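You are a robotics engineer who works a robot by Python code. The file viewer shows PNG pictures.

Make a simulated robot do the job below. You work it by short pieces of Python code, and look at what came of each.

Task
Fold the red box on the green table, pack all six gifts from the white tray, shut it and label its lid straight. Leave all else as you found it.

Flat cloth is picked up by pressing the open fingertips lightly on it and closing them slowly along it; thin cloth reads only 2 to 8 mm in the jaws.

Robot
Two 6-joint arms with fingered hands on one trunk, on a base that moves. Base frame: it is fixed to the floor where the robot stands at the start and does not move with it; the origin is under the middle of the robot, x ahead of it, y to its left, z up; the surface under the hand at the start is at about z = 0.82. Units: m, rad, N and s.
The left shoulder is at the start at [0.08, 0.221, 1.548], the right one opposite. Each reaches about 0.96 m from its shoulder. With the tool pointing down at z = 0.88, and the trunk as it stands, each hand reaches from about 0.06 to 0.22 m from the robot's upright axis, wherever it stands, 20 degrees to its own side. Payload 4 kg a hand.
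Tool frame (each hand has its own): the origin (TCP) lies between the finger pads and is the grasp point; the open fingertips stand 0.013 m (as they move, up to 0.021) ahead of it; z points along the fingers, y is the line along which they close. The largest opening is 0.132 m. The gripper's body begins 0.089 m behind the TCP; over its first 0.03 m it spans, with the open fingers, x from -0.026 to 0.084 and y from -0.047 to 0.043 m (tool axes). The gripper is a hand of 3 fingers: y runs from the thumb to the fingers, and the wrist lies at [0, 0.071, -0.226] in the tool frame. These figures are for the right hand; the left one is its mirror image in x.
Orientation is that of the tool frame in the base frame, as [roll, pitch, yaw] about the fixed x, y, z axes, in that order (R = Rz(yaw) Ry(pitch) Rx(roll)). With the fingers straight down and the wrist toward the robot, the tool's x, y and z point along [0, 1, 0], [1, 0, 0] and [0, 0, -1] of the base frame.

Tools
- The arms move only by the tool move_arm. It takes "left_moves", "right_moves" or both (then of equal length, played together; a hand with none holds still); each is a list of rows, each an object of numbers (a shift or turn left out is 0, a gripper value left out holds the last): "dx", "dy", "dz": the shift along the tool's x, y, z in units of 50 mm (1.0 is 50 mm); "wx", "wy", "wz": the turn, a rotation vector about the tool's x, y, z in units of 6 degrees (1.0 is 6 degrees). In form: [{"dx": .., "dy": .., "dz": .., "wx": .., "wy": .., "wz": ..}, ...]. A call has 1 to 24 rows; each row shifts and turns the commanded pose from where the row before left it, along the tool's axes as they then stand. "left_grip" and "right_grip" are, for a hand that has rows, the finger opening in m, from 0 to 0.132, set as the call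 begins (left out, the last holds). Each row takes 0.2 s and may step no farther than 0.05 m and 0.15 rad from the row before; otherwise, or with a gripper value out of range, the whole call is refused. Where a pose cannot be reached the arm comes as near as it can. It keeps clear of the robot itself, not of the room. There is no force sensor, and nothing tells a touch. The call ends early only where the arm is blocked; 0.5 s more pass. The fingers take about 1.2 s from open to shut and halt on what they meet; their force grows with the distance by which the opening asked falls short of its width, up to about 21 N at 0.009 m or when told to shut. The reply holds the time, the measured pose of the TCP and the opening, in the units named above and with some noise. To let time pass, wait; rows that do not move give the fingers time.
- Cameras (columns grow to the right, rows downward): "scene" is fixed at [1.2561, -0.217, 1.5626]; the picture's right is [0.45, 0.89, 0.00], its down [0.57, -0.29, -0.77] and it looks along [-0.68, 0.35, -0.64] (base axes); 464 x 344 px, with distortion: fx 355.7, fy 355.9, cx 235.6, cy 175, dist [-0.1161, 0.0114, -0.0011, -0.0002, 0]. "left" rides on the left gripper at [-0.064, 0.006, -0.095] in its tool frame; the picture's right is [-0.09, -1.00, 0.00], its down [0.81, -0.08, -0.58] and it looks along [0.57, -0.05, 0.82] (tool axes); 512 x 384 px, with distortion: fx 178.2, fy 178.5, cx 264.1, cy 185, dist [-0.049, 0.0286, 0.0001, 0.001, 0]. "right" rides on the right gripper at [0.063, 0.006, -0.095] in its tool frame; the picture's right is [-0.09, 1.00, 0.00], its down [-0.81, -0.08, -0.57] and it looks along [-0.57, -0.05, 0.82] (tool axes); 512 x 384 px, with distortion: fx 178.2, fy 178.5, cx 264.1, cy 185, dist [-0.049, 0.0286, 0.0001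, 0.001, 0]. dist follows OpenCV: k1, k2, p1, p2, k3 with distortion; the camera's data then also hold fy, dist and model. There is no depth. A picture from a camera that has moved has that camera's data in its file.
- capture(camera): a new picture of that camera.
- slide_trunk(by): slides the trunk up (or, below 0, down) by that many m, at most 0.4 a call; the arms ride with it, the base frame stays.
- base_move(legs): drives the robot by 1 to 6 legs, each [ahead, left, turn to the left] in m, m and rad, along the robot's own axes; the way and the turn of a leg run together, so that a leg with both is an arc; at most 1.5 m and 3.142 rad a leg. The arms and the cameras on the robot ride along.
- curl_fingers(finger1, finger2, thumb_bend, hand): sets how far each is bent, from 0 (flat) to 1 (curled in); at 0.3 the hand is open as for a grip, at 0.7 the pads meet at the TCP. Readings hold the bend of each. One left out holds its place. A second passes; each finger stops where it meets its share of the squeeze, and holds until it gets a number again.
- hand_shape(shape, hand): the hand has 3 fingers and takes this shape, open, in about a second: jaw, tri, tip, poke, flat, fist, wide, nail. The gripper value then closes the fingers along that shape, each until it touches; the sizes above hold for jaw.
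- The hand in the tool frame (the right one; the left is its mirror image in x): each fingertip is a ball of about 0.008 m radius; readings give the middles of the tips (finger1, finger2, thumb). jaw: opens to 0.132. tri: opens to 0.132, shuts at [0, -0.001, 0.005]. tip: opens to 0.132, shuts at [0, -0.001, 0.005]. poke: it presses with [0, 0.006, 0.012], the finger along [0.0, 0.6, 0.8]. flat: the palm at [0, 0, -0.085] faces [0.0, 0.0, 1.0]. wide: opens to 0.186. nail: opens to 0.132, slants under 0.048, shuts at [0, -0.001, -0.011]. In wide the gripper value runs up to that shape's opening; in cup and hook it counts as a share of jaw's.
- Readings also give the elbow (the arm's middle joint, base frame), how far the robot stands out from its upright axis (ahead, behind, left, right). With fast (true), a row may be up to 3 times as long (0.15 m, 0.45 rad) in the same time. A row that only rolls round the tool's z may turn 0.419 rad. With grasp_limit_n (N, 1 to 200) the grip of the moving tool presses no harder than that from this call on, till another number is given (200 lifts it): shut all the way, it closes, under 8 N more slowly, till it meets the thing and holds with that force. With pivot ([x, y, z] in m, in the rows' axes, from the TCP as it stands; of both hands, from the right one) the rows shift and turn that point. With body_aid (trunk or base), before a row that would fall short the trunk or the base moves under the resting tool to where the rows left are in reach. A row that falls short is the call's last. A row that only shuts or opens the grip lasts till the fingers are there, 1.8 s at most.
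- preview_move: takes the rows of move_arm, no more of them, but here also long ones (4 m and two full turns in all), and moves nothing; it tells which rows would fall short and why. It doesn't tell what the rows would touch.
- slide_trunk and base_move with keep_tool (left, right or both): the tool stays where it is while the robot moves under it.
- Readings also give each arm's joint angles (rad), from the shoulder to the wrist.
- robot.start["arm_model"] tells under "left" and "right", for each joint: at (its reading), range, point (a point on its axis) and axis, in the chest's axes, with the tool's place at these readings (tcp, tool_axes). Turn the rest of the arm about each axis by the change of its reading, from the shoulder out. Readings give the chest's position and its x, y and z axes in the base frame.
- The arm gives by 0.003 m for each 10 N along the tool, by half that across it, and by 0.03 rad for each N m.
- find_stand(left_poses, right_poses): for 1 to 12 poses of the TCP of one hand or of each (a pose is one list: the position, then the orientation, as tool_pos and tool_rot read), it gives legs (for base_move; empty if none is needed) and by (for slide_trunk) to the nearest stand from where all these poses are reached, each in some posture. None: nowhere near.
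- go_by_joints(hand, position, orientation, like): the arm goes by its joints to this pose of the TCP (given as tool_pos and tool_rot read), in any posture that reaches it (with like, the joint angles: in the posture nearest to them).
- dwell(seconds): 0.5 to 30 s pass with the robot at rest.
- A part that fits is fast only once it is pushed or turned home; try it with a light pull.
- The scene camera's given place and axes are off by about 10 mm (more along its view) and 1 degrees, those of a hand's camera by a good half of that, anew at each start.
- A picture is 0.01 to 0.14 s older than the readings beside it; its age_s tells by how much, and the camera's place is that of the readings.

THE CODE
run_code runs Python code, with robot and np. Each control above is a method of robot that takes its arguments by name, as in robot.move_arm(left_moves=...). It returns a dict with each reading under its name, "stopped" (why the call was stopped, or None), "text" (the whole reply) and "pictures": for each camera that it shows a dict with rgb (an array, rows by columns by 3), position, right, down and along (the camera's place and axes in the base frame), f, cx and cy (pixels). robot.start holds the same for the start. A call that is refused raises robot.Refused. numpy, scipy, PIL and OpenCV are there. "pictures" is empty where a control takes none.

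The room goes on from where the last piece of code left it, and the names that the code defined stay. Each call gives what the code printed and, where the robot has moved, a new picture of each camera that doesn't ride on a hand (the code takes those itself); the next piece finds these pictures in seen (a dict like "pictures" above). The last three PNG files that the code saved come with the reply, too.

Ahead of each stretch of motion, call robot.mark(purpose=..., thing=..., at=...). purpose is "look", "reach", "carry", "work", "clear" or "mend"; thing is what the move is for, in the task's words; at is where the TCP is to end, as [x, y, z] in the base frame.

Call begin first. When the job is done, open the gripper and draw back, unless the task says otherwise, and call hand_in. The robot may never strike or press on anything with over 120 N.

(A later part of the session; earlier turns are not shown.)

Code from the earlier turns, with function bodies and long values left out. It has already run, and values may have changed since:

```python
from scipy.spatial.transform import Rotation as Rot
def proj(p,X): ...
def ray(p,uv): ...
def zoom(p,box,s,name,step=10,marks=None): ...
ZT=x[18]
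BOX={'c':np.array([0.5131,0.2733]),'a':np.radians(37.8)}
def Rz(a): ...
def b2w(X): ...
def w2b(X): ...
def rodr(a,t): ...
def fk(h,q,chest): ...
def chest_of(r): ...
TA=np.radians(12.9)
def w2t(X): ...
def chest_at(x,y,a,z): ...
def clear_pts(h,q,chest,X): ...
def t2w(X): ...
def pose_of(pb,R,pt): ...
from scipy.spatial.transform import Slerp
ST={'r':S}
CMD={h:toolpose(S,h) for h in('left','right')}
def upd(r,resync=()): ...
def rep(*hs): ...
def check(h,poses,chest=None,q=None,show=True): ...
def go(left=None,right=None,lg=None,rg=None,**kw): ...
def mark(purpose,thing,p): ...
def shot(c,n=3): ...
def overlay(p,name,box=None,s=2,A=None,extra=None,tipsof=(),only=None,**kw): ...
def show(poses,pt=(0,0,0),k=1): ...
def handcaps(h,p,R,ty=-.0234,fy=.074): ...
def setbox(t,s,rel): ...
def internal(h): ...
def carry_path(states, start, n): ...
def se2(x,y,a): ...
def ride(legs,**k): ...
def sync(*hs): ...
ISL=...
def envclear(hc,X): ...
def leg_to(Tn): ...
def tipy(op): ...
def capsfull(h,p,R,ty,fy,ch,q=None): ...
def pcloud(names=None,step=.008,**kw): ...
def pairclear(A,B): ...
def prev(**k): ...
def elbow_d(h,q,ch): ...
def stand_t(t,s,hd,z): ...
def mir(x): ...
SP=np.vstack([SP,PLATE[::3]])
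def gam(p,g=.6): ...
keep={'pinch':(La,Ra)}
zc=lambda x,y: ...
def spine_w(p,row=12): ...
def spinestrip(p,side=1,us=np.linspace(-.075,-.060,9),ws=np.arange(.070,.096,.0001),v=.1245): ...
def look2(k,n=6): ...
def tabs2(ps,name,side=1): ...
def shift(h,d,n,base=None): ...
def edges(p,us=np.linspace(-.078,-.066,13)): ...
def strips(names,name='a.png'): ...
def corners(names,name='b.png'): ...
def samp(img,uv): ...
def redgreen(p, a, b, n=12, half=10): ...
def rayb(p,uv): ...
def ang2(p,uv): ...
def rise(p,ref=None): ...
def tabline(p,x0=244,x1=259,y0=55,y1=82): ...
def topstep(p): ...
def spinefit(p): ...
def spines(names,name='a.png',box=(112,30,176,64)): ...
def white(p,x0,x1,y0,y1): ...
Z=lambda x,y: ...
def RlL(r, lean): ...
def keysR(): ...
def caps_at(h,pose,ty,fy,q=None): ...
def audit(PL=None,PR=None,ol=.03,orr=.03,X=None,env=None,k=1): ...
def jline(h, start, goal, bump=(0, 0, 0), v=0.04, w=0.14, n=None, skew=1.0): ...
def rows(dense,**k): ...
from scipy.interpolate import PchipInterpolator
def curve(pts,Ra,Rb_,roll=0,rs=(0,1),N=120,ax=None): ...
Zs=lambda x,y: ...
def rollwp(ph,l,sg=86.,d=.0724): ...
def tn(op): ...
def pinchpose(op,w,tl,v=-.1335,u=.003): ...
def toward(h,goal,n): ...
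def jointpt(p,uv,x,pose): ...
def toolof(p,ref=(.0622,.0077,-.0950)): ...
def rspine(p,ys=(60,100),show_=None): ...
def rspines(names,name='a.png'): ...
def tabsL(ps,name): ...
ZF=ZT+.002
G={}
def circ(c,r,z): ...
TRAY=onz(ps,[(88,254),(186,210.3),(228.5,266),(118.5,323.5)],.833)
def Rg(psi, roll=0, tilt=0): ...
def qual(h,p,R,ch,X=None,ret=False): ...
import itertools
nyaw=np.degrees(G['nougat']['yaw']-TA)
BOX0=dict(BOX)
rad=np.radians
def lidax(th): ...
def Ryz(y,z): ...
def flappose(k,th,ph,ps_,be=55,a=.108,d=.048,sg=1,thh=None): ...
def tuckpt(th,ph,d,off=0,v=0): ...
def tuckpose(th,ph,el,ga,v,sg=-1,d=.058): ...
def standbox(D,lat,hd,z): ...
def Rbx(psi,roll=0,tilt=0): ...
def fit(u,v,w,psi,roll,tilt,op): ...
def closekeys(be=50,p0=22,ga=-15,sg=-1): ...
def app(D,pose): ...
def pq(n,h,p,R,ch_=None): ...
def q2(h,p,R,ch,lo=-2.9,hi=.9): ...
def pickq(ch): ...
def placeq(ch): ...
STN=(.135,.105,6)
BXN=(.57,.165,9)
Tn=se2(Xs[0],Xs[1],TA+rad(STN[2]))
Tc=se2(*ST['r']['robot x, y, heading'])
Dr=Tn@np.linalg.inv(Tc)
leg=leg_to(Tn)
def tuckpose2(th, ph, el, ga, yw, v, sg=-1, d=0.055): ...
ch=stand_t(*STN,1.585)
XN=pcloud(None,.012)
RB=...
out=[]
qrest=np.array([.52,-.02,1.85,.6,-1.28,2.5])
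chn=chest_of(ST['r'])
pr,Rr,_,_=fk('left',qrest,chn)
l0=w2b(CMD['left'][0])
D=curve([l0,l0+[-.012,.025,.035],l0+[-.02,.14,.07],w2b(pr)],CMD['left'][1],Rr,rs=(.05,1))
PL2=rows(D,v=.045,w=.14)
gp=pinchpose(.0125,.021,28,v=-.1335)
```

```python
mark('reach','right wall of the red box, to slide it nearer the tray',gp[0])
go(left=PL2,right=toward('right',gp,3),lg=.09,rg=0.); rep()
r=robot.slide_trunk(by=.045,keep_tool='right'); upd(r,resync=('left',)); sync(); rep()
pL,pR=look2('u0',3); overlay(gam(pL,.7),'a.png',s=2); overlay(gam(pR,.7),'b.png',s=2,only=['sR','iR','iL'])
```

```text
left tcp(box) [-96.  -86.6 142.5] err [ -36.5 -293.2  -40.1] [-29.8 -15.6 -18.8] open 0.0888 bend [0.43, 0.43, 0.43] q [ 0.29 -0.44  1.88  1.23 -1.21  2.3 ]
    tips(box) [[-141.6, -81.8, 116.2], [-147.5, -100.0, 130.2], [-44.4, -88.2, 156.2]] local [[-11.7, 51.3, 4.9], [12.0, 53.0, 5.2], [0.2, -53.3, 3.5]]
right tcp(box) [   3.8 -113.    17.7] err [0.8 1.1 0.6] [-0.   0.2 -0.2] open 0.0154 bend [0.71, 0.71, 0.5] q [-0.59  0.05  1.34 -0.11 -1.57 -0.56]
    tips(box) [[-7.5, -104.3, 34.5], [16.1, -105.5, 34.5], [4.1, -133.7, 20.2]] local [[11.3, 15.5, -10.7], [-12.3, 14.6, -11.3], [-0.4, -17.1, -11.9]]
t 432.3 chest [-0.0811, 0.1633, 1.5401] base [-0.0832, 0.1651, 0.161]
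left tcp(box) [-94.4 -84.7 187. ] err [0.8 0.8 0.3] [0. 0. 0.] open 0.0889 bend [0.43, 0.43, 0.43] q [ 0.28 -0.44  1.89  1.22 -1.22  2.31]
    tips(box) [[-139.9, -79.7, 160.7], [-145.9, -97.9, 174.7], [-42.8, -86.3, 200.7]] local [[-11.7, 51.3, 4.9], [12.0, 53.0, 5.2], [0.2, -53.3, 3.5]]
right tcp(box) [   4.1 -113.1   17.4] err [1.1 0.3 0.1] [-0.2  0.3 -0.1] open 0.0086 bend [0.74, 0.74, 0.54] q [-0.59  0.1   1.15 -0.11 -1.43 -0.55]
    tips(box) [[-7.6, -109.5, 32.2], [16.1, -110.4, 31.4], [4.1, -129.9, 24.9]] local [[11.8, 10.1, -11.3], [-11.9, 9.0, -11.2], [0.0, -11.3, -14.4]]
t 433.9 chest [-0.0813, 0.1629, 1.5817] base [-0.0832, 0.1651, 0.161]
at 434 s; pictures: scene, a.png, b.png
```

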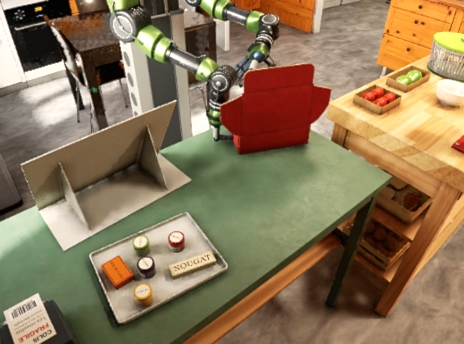

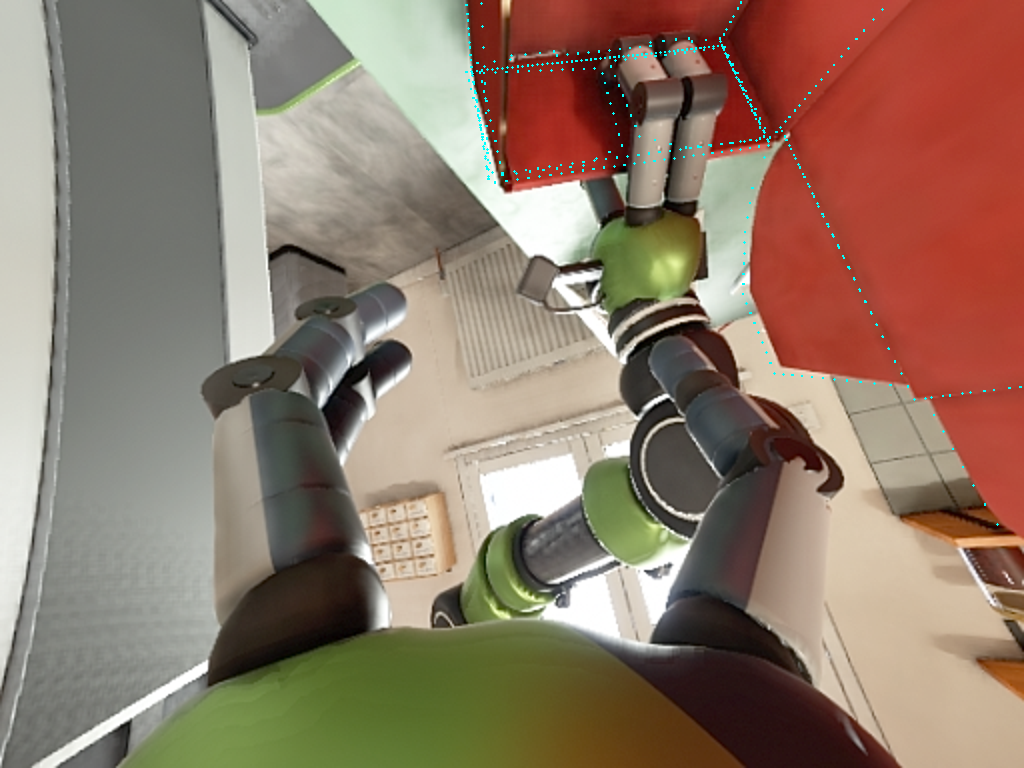

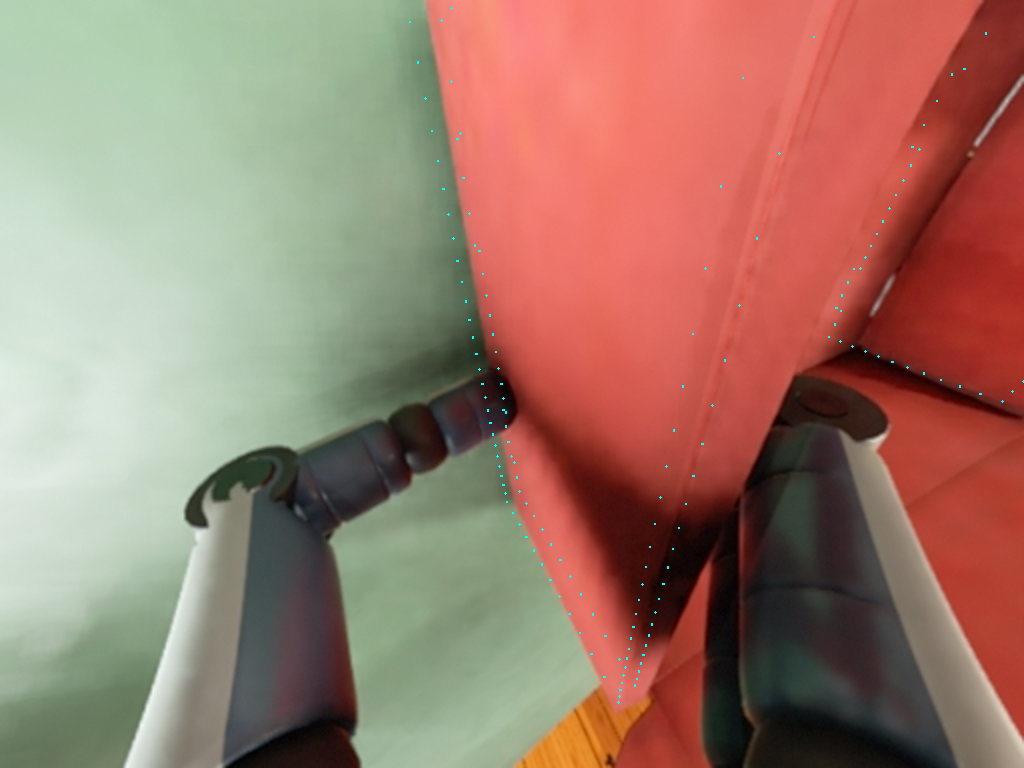

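```python
p=keep['u0'][1]; p0=keep['t5'][1]
zoom(gam(p,.6),(420,20,512,190),5,'a.png',step=10)
for pp,uv in((p0,(458.5,75.5)),(p0,(429,135)),(p,(487,73)),(p,(446,137))):
    c,d=ray(pp,[uv]); cb=w2b(c); db=d[0]@Rz(BOX['a']); print(uv,np.round((cb+db*(.1167-cb[1])/db[1])*1000,1))
chn=chest_of(ST['r']); pr,Rr,_,_=fk('left',qrest,chn)
D=jline('left',CMD['left'],(pr,Rr),bump=(0,0,0)); PL2=rows(D,v=.045,w=.14); check('left',PL2); show(PL2); audit(PL2,None,.09,.012,k=2)
print(prev(left=PL2))
```

```text
(458.5, 75.5) [-29.3 116.7   8. ]
(429, 135) [ 30.9 116.7   7.9]
(487, 73) [-29.7 116.7  21.6]
(446, 137) [ 29.3 116.7  19.4]
left 9 rows: ik err 0.0000 margin 0.50 max step 0.09 stand clear 0.362 (row 0) min|q6| 1.23 end q [ 0.52 -0.02  1.85  0.6  -1.28  2.5 ]
[[-89, -69, 185], [-78, -37, 184], [-69, 2, 184], [-62, 40, 187], [-57, 80, 192], [-55, 118, 200], [-56, 157, 209], [-58, 189, 219], [-60, 206, 224]]
0 L (0.084, 'f1b') R  pair (0.033, 'th2', 'wrist') stand 0.137 tbl -0.002 isl 0.233
2 L (0.078, 'f1b') R  pair (0.098, 'th2', 'wrist') stand 0.137 tbl -0.002 isl 0.191
4 L (0.076, 'th1') R  pair (0.176, 'th2', 'wrist') stand 0.137 tbl -0.002 isl 0.171
6 L (0.065, 'th2') R  pair (0.239, 'f0b', 'wrist') stand 0.137 tbl -0.002 isl 0.146
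8 L (0.078, 'th2') R  pair (0.271, 'fore', 'wrist') stand 0.137 tbl -0.002 isl 0.133
every row is in reach
left 
None
at 434 s; pictures: scene, a.png
```

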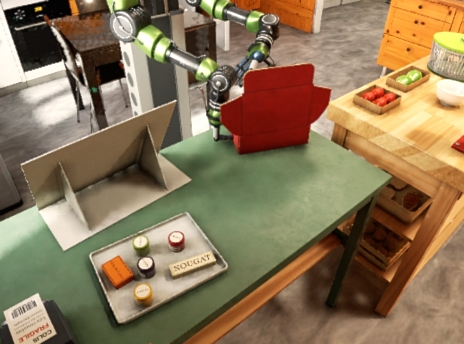

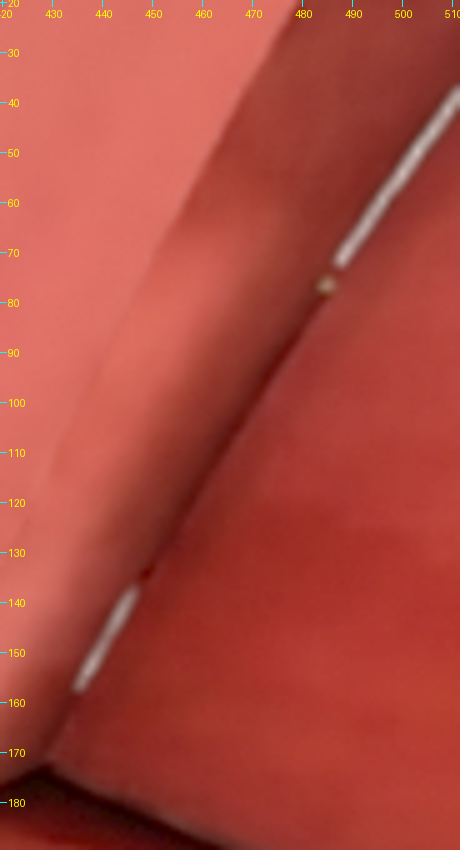

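```python
PR=shift('right',(0,0,.008),4)
mark('carry','red box to a place beside the tray',app(Dr,PR[-1])[0])
go(left=PL2,right=PR); rep()
leg=leg_to(Tn); print(leg)
D=ride([leg]); a=np.arctan2(D[1,0],D[0,0]); BOX['c']=(Rz(a)@np.r_[BOX['c'],0])[:2]+D[:2,2]; BOX['a']=BOX['a']+a
print(ST['r']['stopped'],'robot ts',np.round(w2t(np.r_[ST['r']['robot x, y, heading'][:2],0]),3),np.degrees(ST['r']['robot x, y, heading'][2]-TA),'box',np.round(w2t(np.r_[BOX['c'],0]),3),np.degrees(BOX['a']-TA)); sync(); rep()
pL,pR=look2('u1',3); overlay(gam(pL,.7),'a.png',s=2); overlay(shot('scene',3),'b.png',s=3)
```

```text
left tcp(box) [-59.5 206.1 223. ] err [ 0.3  0.1 -1.2] [ 0.  -0.2  0.2] open 0.0889 bend [0.43, 0.43, 0.43] q [ 0.52 -0.03  1.87  0.6  -1.28  2.5 ]
    tips(box) [[-111.0, 204.5, 211.2], [-107.3, 181.3, 214.4], [-7.5, 218.2, 225.0]] local [[-11.7, 51.3, 4.9], [12.0, 53.0, 5.2], [0.2, -53.3, 3.5]]
right tcp(box) [   3.2 -113.8   25.1] err [ 0.2 -0.4 -0.2] [-0.2  0.2 -0.1] open 0.0082 bend [0.74, 0.74, 0.55] q [-0.59  0.09  1.19 -0.11 -1.46 -0.55]
    tips(box) [[-9.2, -110.0, 40.3], [15.2, -111.1, 39.2], [3.2, -130.5, 32.6]] local [[12.5, 10.4, -11.7], [-11.9, 9.0, -11.2], [0.0, -11.3, -14.4]]
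t 436.8 chest [-0.0815, 0.1643, 1.5819] base [-0.0832, 0.1651, 0.161]
[0.1779, -0.0782, 0.1689]
None robot ts [0.133 0.103 0.   ] 6.0649030188302495 box [0.575 0.289 0.   ] -16.99223138621591
left tcp(box) [-61.9 207.3 224.4] err [-2.2 -0.5  0.3] [ 0.  -0.3  0.2] open 0.0889 bend [0.43, 0.43, 0.43] q [ 0.52 -0.03  1.87  0.6  -1.28  2.51]
    tips(box) [[-113.3, 205.7, 212.5], [-109.6, 182.4, 215.6], [-9.9, 219.5, 226.5]] local [[-11.7, 51.3, 4.9], [12.0, 53.0, 5.2], [0.2, -53.3, 3.5]]
right tcp(box) [   1.7 -111.2   25.1] err [-1.6  0.5 -0. ] [-0.2  0.2  0.1] open 0.0081 bend [0.74, 0.74, 0.55] q [-0.59  0.09  1.19 -0.11 -1.46 -0.55]
    tips(box) [[-10.7, -107.4, 40.3], [13.7, -108.4, 39.2], [1.8, -127.9, 32.6]] local [[12.5, 10.4, -11.7], [-11.9, 9.0, -11.2], [0.0, -11.3, -14.4]]
t 439.4 chest [0.1071, 0.1307, 1.5816] base [0.1062, 0.1302, 0.331]
at 439 s; pictures: scene, a.png, b.png
```

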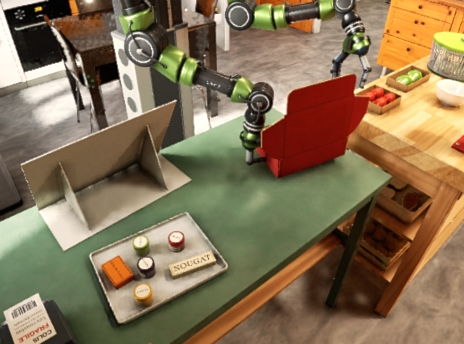

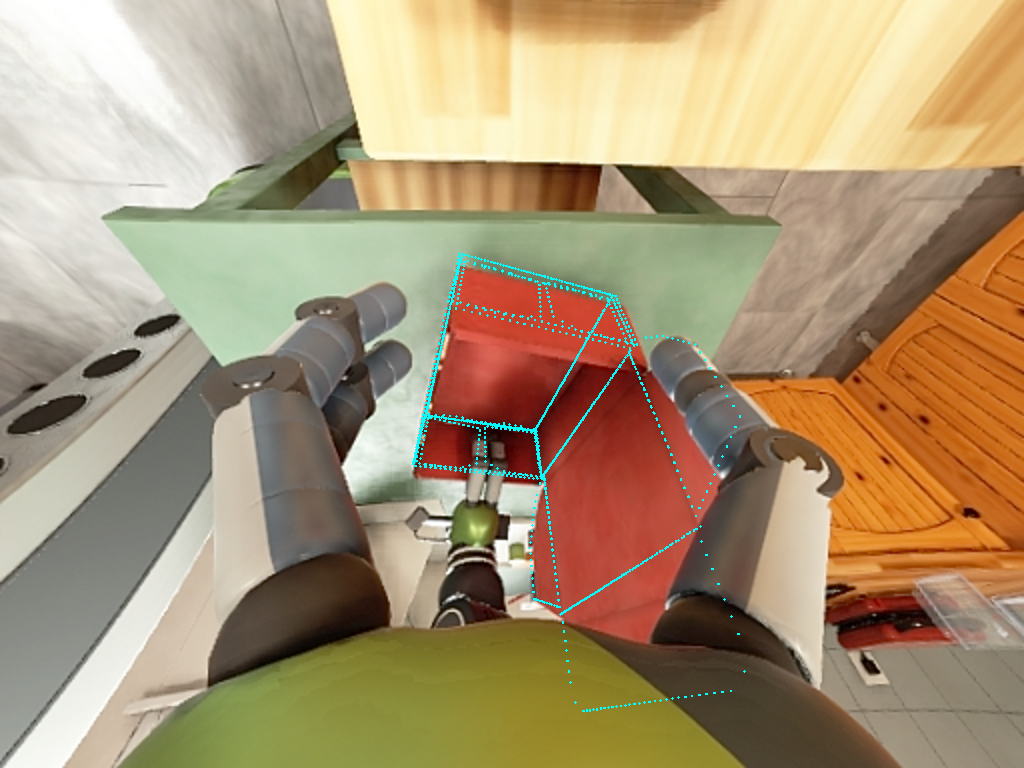

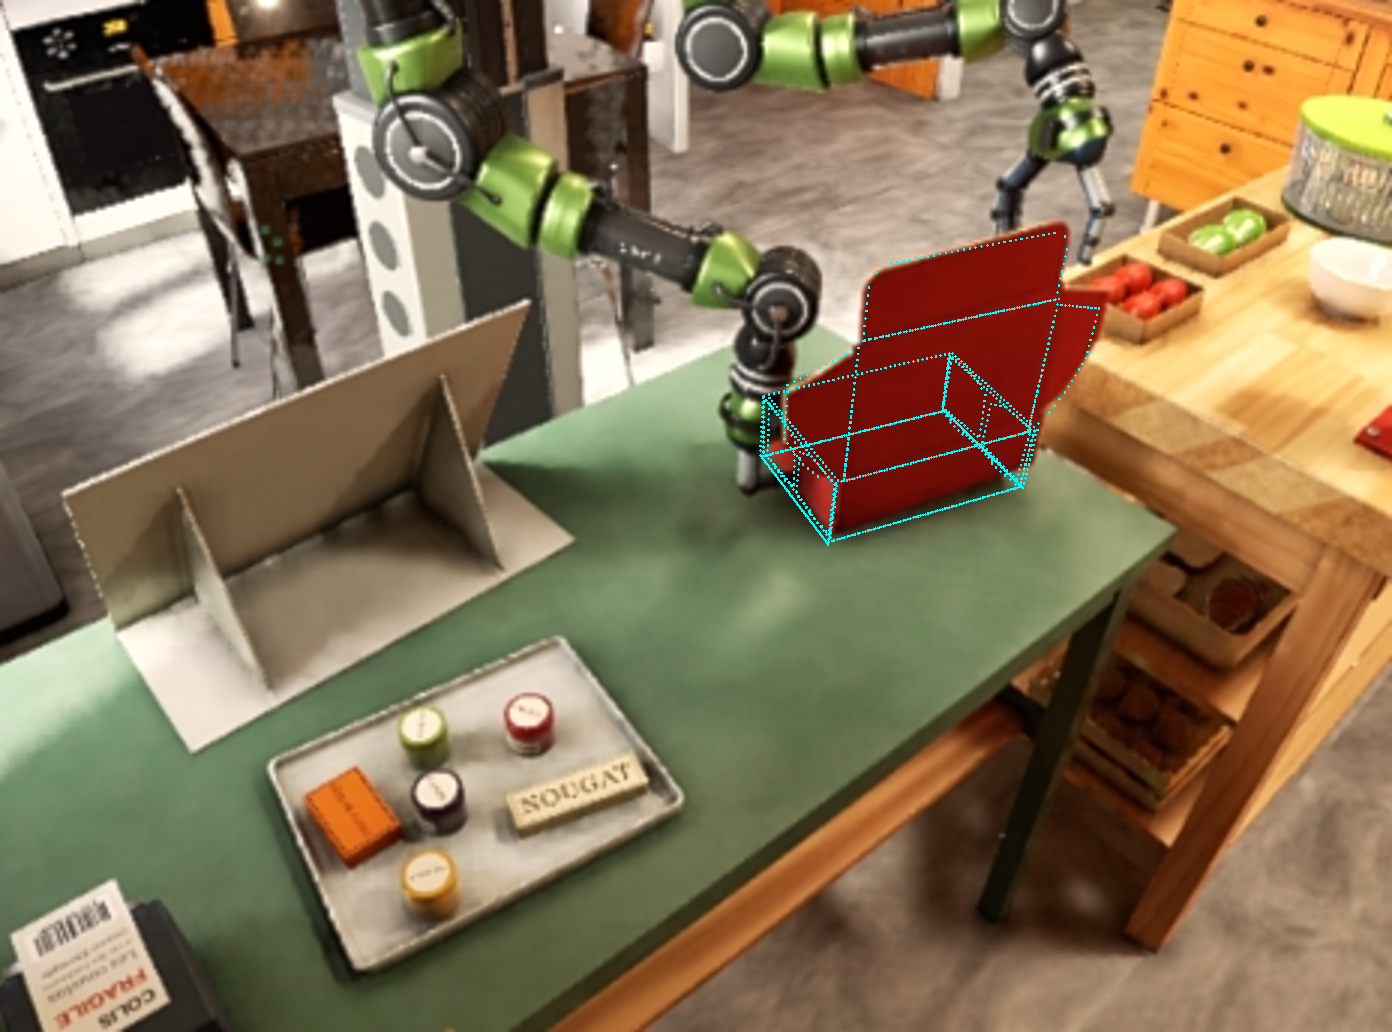

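```python
n=14; P=carry_path([BXN],CMD['right'],n)
Bprev=dict(BOX); setbox(*BXN)
piv=b2w((0,-.124,.008)); out=[]
for i,(p,R) in enumerate(P):
    k=np.clip((i-7)/6,0,1); Rt=rodr(Rz(BOX['a'])@[1,0,0],rad(-2.8)*k); tip=p+R@[0,0,-.012]
    out.append((tip+Rt@(p-tip)+[0,0,-.0045*k],Rt@R))
out+=[(out[-1][0]+[0,0,-.002],out[-1][1]),(out[-1][0]+[0,0,-.0035],out[-1][1])]
check('right',out); show(out); prev(right=out)
```

```text
right 16 rows: ik err 0.0000 margin 0.56 max step 0.07 stand clear 0.020 (row 15) min|q6| 1.32 end q [-0.25  0.1   1.16 -0.26 -1.32 -1.3 ]
[[-21, 15, 25], [-19, 6, 25], [-17, -6, 25], [-15, -17, 25], [-14, -28, 25], [-12, -38, 25], [-10, -49, 25], [-8, -59, 25], [-5, -70, 24], [-3, -80, 24], [-1, -90, 23], [1, -100, 22], [3, -108, 21], [3, -112, 20], [3, -112, 18], [3, -112, 17]]
every row is in reach
right
at 439 s; pictures: scene
```

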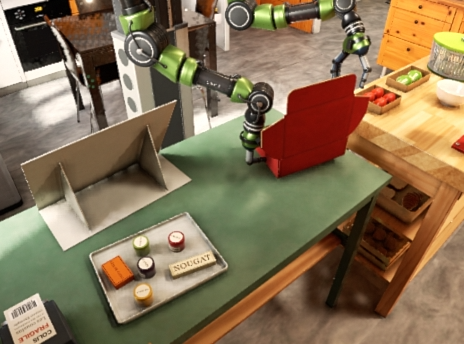

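```python
BOX.update(Bprev); BXN=(.578,.168,9); P=carry_path([BXN],CMD['right'],n); setbox(*BXN); out=[]
for i,(p,R) in enumerate(P):
    k=np.clip((i-7)/6,0,1); Rt=rodr(Rz(BOX['a'])@[1,0,0],rad(-2.8)*k); tip=p+R@[0,0,-.012]
    out.append((tip+Rt@(p-tip)+[0,0,-.0045*k],Rt@R))
out+=[(out[-1][0]+[0,0,-.002],out[-1][1]),(out[-1][0]+[0,0,-.0035],out[-1][1])]
check('right',out)
mark('carry','red box to a place beside the tray',out[-1][0])
go(right=out); rep('right')
pL,pR=look2('u2',3); overlay(gam(pL,.7),'a.png',box=(150,110,370,320),s=4); overlay(shot('scene',3),'b.png',box=(100,70,360,230),s=5,extra=SP[::40])
```

```text
right 16 rows: ik err 0.0000 margin 0.56 max step 0.07 stand clear 0.025 (row 15) min|q6| 1.31 end q [-0.25  0.12  1.13 -0.26 -1.31 -1.3 ]
right tcp(box) [   3.2 -114.7   15.7] err [-0.2 -2.5 -1.2] [-0.3  0.1 -0.2] open 0.0079 bend [0.74, 0.74, 0.55] q [-0.25  0.11  1.15 -0.26 -1.32 -1.3 ]
    tips(box) [[-9.3, -110.1, 30.7], [15.7, -110.4, 31.0], [2.1, -131.2, 22.7]] local [[12.5, 10.4, -11.7], [-12.5, 10.4, -12.1], [1.0, -12.1, -13.3]]
t 443.1 chest [0.1096, 0.1312, 1.5823] base [0.1061, 0.1302, 0.331]
at 443 s; pictures: scene, a.png, b.png
```

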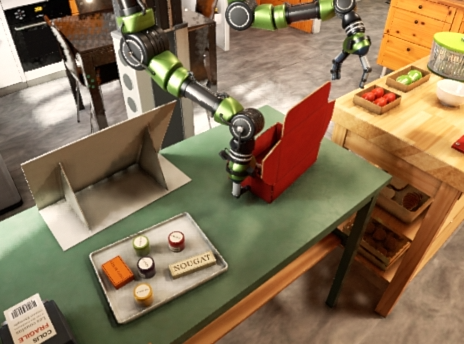

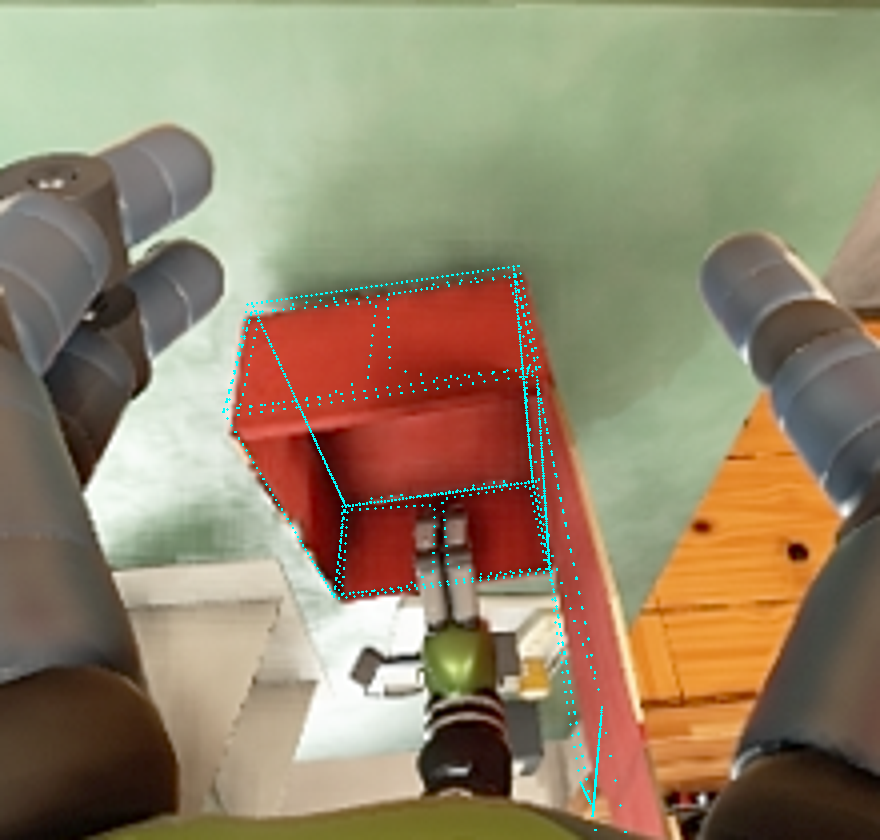

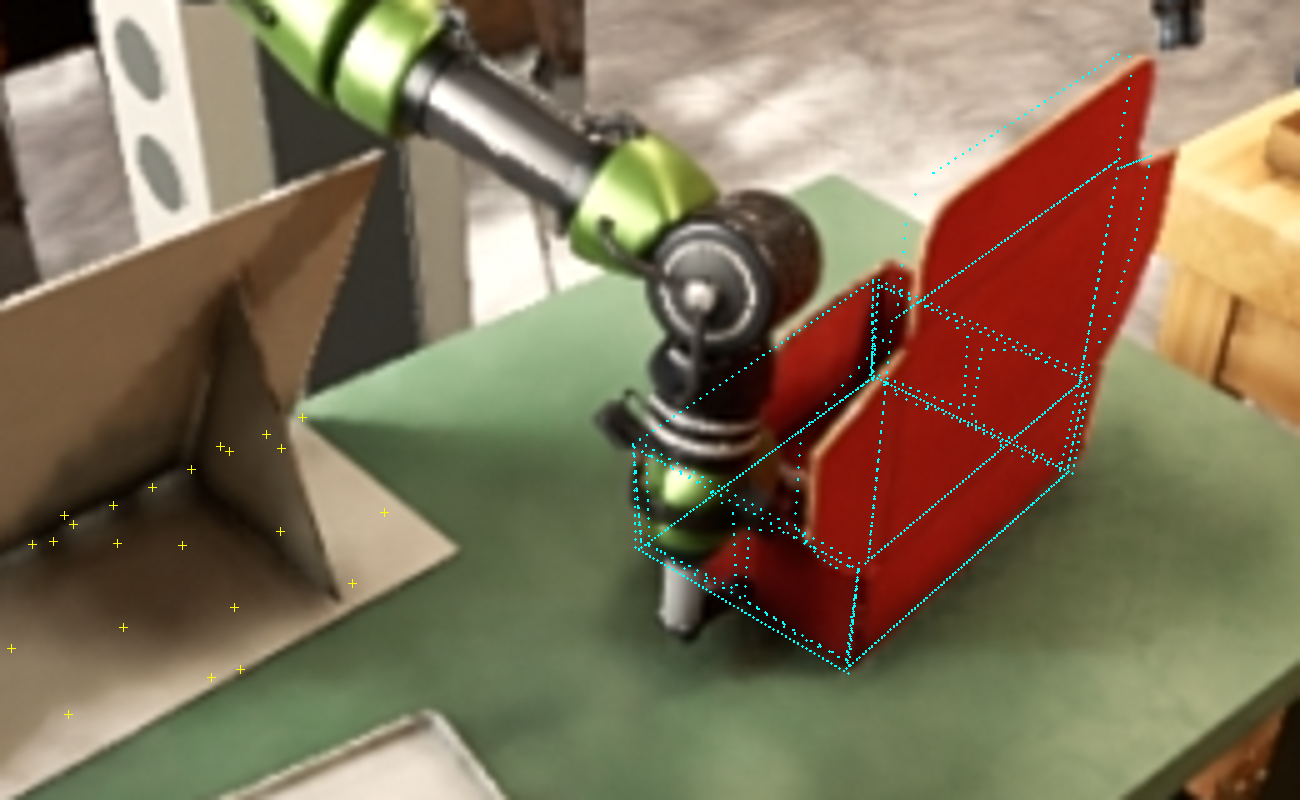

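```python
XB=pcloud(None,.005)
def wcurve(pts,Ra,Rb_,rs=(0,1),N=160):
    pts=np.array(pts,float); d=np.r_[0,np.cumsum(np.linalg.norm(np.diff(pts,axis=0),axis=1))]; f=PchipInterpolator(d/d[-1],pts); sl=Slerp([0,1],Rot.from_matrix([Ra,Rb_])); out=[]
    for s in np.linspace(0,1,N):
        k=np.clip((s-rs[0])/(rs[1]-rs[0]),0,1); k=.5*k+.5*k*k*(3-2*k); out.append((f(s),sl(k).as_matrix()))
    return out
def gcloud(g):
    if 'r' in g: return np.vstack([circ(g['c'],r,z)[::3] for r,z in[(g['r'],z) for z in np.linspace(g.get('z0',ZF),g['top'],6)]+[(.01,g['top'])]])
    xs,ys=np.meshgrid(np.linspace(-.5,.5,15)*g['dx'],np.linspace(-.5,.5,22)*g['dy']); P_=np.c_[xs.ravel(),ys.ravel(),0*xs.ravel()]@Rz(g['yaw']).T+[*g['c'],g['top']]
    return np.vstack([P_,P_-[0,0,.008]])
RIM=np.vstack([np.linspace(a,b,80) for a,b in zip(TRAY,np.roll(TRAY,-1,0))]); RIM=RIM+(RIM.mean(0)-RIM)/np.linalg.norm(RIM.mean(0)-RIM,axis=1)[:,None]*.005
def held(pose,H): return H@pose[1].T+pose[0]
def audit2(P,op,skip=(),H=None,k=1,box=True):
    q=None; w={}
    for i,pose in enumerate(P):
        o=op[min(i,len(op)-1)] if hasattr(op,'__len__') else op
        hc,q=caps_at('right',pose,-tipy(o),tipy(o),q); c={'stand':envclear(hc,SP),'rim':envclear(hc,RIM)}
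        if box: c['box']=envclear(hc,XB)
        for n,g in G.items():
            if n not in skip: c[n]=envclear(hc,gcloud(g))
        c['left']=pairclear(hc,LCAP)[:2]
        if H is not None:
            Y=held(pose,H); from scipy.spatial import cKDTree; T=cKDTree(Y)
            for n,Z in[('box',XB),('rim',RIM)]+[(n,gcloud(g)) for n,g in G.items() if n not in skip]: c['held-'+n]=(round(float(T.query(Z)[0].min()),3),'')
        for n,v in c.items():
            if n not in w or v[0]<w[n][0]: w[n]=(v[0],v[1],i)
    print({n:v for n,v in w.items() if v[0]<.04})
LCAP=caps_at('left',CMD['left'],-.053,.053)[0]
Rn=Rg(180+nyaw,10); pn=np.r_[G['nougat']['c'],ZT+.0185]
p0=CMD['right'][0]
Pup=rows(wcurve([p0,p0+[0,0,.05],p0+[0,0,.108]],CMD['right'][1],CMD['right'][1]),v=.028)
pre=pn+[0,0,.075]
Pn=rows(wcurve([Pup[-1][0],t2w([.6,-.04,ZT+.14]),t2w([.67,-.17,ZT+.125]),pre],Pup[-1][1],Rn,rs=(0,.92)),v=.042,w=.135)
check('right',Pup+Pn); audit2(Pn,[.132,.11,.09,.07,.05]); audit2([(pn,Rn)],.048,skip=('nougat',)); prev(right=Pup+Pn)
ps=shot('scene',3); zoom(ps,(0,70,260,260),4,'a.png',step=20,marks=proj(ps,SP[SP[:,2]>ZT+.255][::3]))
```

```text
right 18 rows: ik err 0.0000 margin 0.03 max step 0.18 stand clear 0.027 (row 0) min|q6| 0.77 end q [ 0.27  0.16  1.28 -0.29 -0.77 -2.97]
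{'box': (0.039, 'pack', 0)}
{'rim': (0.007, 'th2', 0), 'red': (0.004, 'f0b', 0)}
every row is in reach
right
at 443 s; pictures: scene, a.png
```

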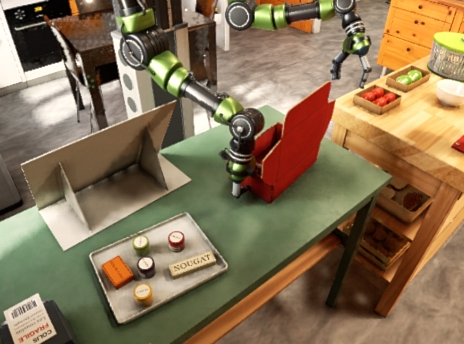

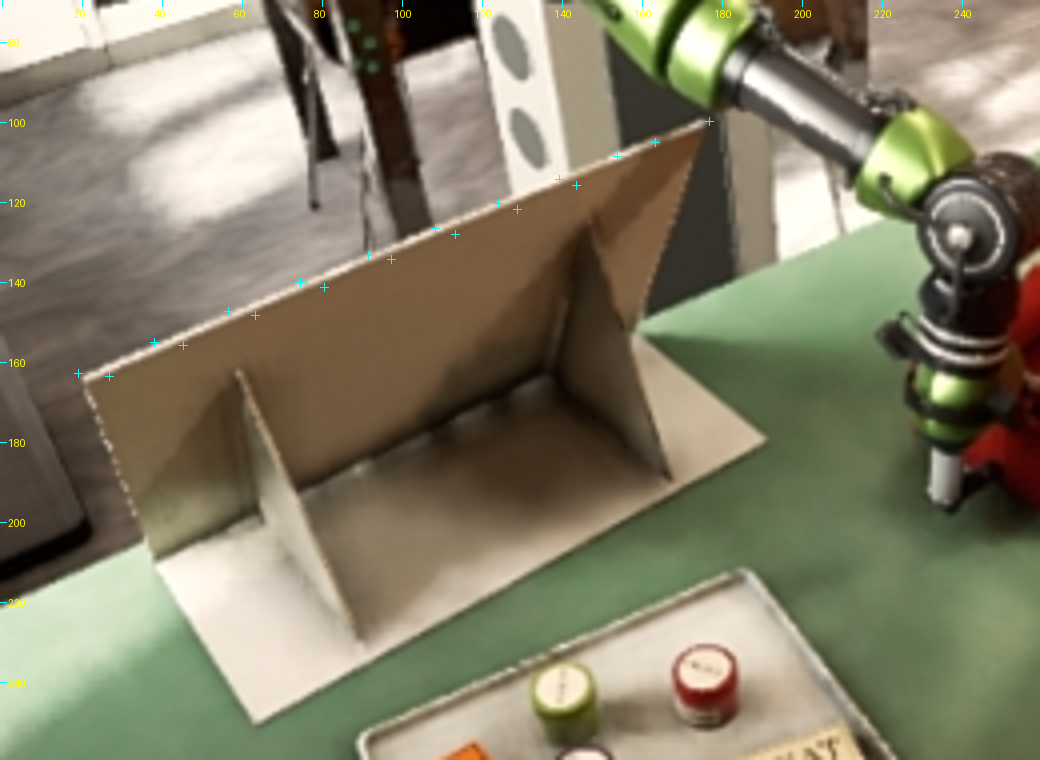

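```python
Rn=Rg(180+nyaw,12); Rpre=Rg(180+nyaw-9,12); pre=pn+[0,0,.065]
Pn=rows(wcurve([Pup[-1][0],t2w([.6,-.04,ZT+.135]),t2w([.67,-.17,ZT+.118]),pre],Pup[-1][1],Rpre,rs=(0,.92)),v=.042,w=.135)
check('right',Pup+Pn)
mark('clear','red box',Pup[-1][0])
go(right=[CMD['right']]*3+Pup,rg=.036); rep('right')
pL,pR=look2('u3',3); overlay(gam(pL,.7),'a.png',box=(150,110,370,320),s=4); overlay(shot('scene',3),'b.png',box=(180,70,360,230),s=6); overlay(gam(pR,.7),'c.png',s=2)
```

```text
right 18 rows: ik err 0.0000 margin 0.32 max step 0.16 stand clear 0.027 (row 0) min|q6| 0.80 end q [ 0.23  0.2   1.19 -0.49 -0.8  -2.69]
right tcp(box) [   4.7 -111.5  125.9] err [1.4 0.7 1. ] [ 0.  -0.  -0.3] open 0.0359 bend [0.64, 0.64, 0.48] q [-0.25  0.02  1.57 -0.26 -1.65 -1.38]
    tips(box) [[-7.2, -92.6, 146.4], [16.9, -92.9, 146.9], [4.0, -141.4, 125.6]] local [[12.0, 25.8, -10.5], [-12.1, 25.8, -11.0], [0.6, -27.2, -12.5]]
t 446.2 chest [0.1094, 0.1311, 1.5822] base [0.1061, 0.1302, 0.331]
at 446 s; pictures: scene, a.png, b.png, c.png
```

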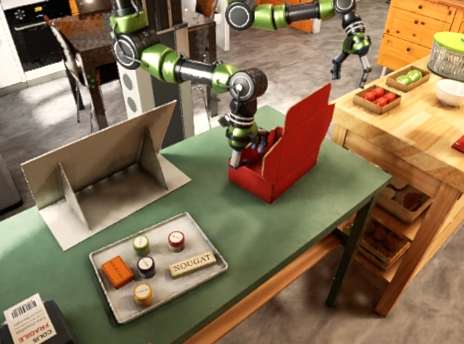

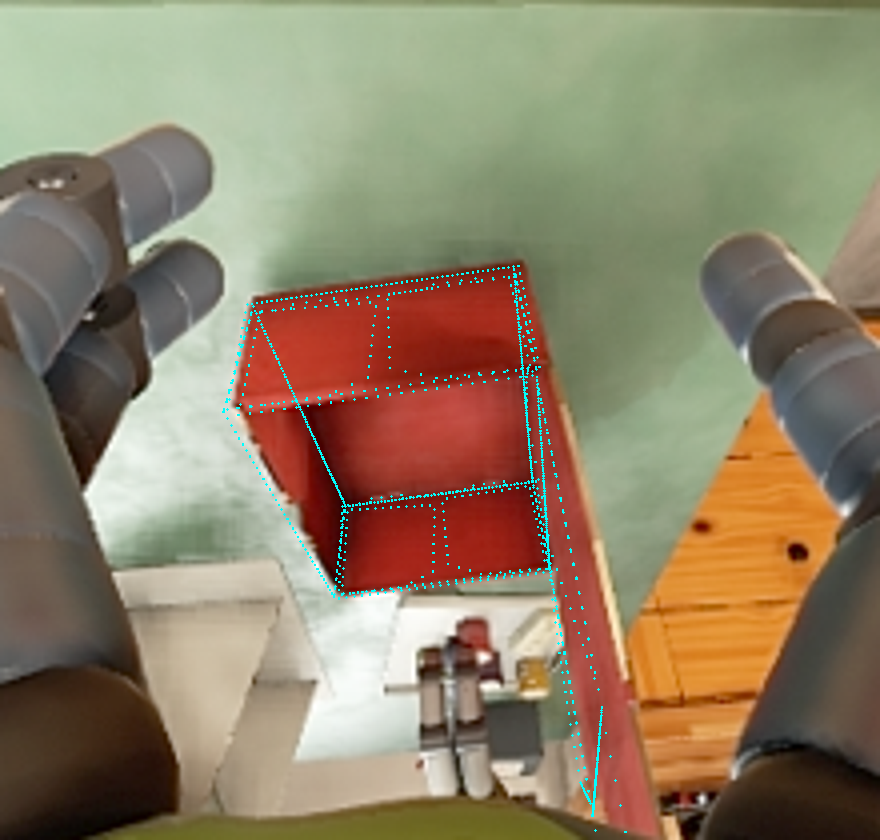

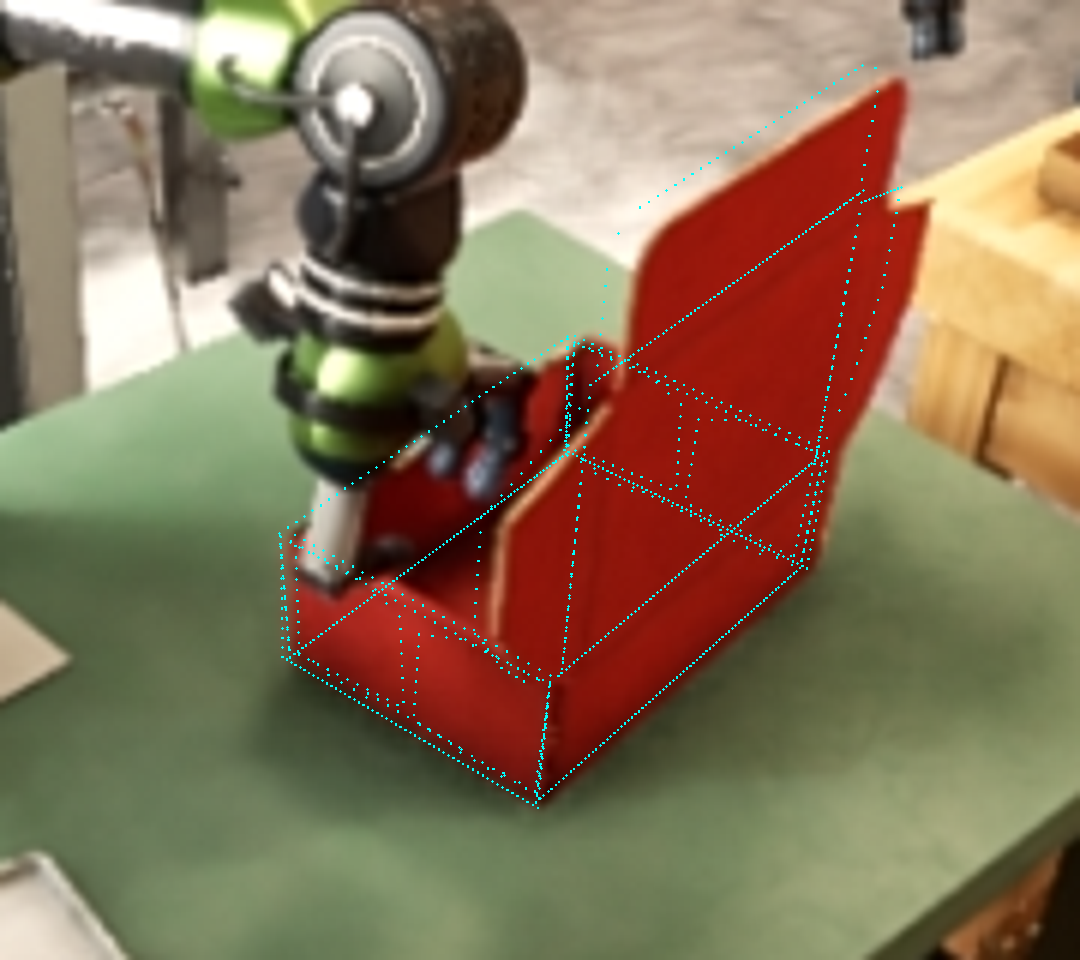

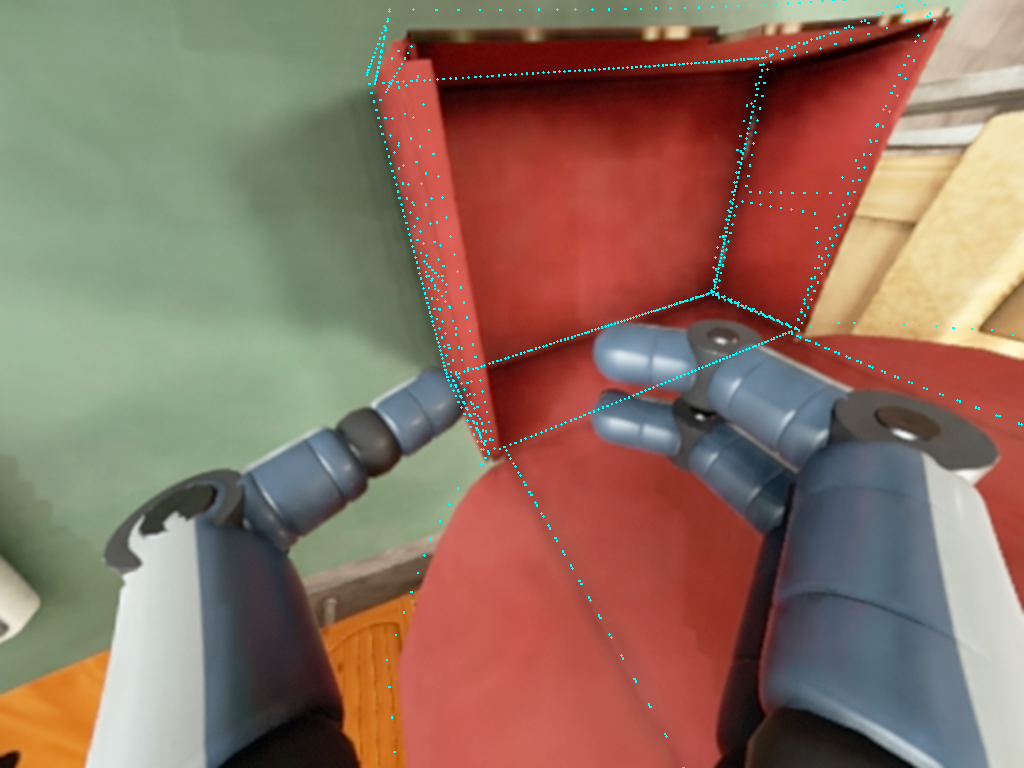

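```python
pR=shot('right',8); pL=shot('left',8); ps=shot('scene',10); keep['u3']=(pL,pR); keep['u3s']=ps
zoom(gam(pR,.6),(170,0,330,120),7,'a.png',step=10); zoom(gam(pR,.6),(330,0,490,190),6,'b.png',step=10); zoom(gam(ps,.7),(220,75,345,210),8,'c.png',step=5)
```

```text
at 446 s; pictures: a.png, b.png, c.png
```

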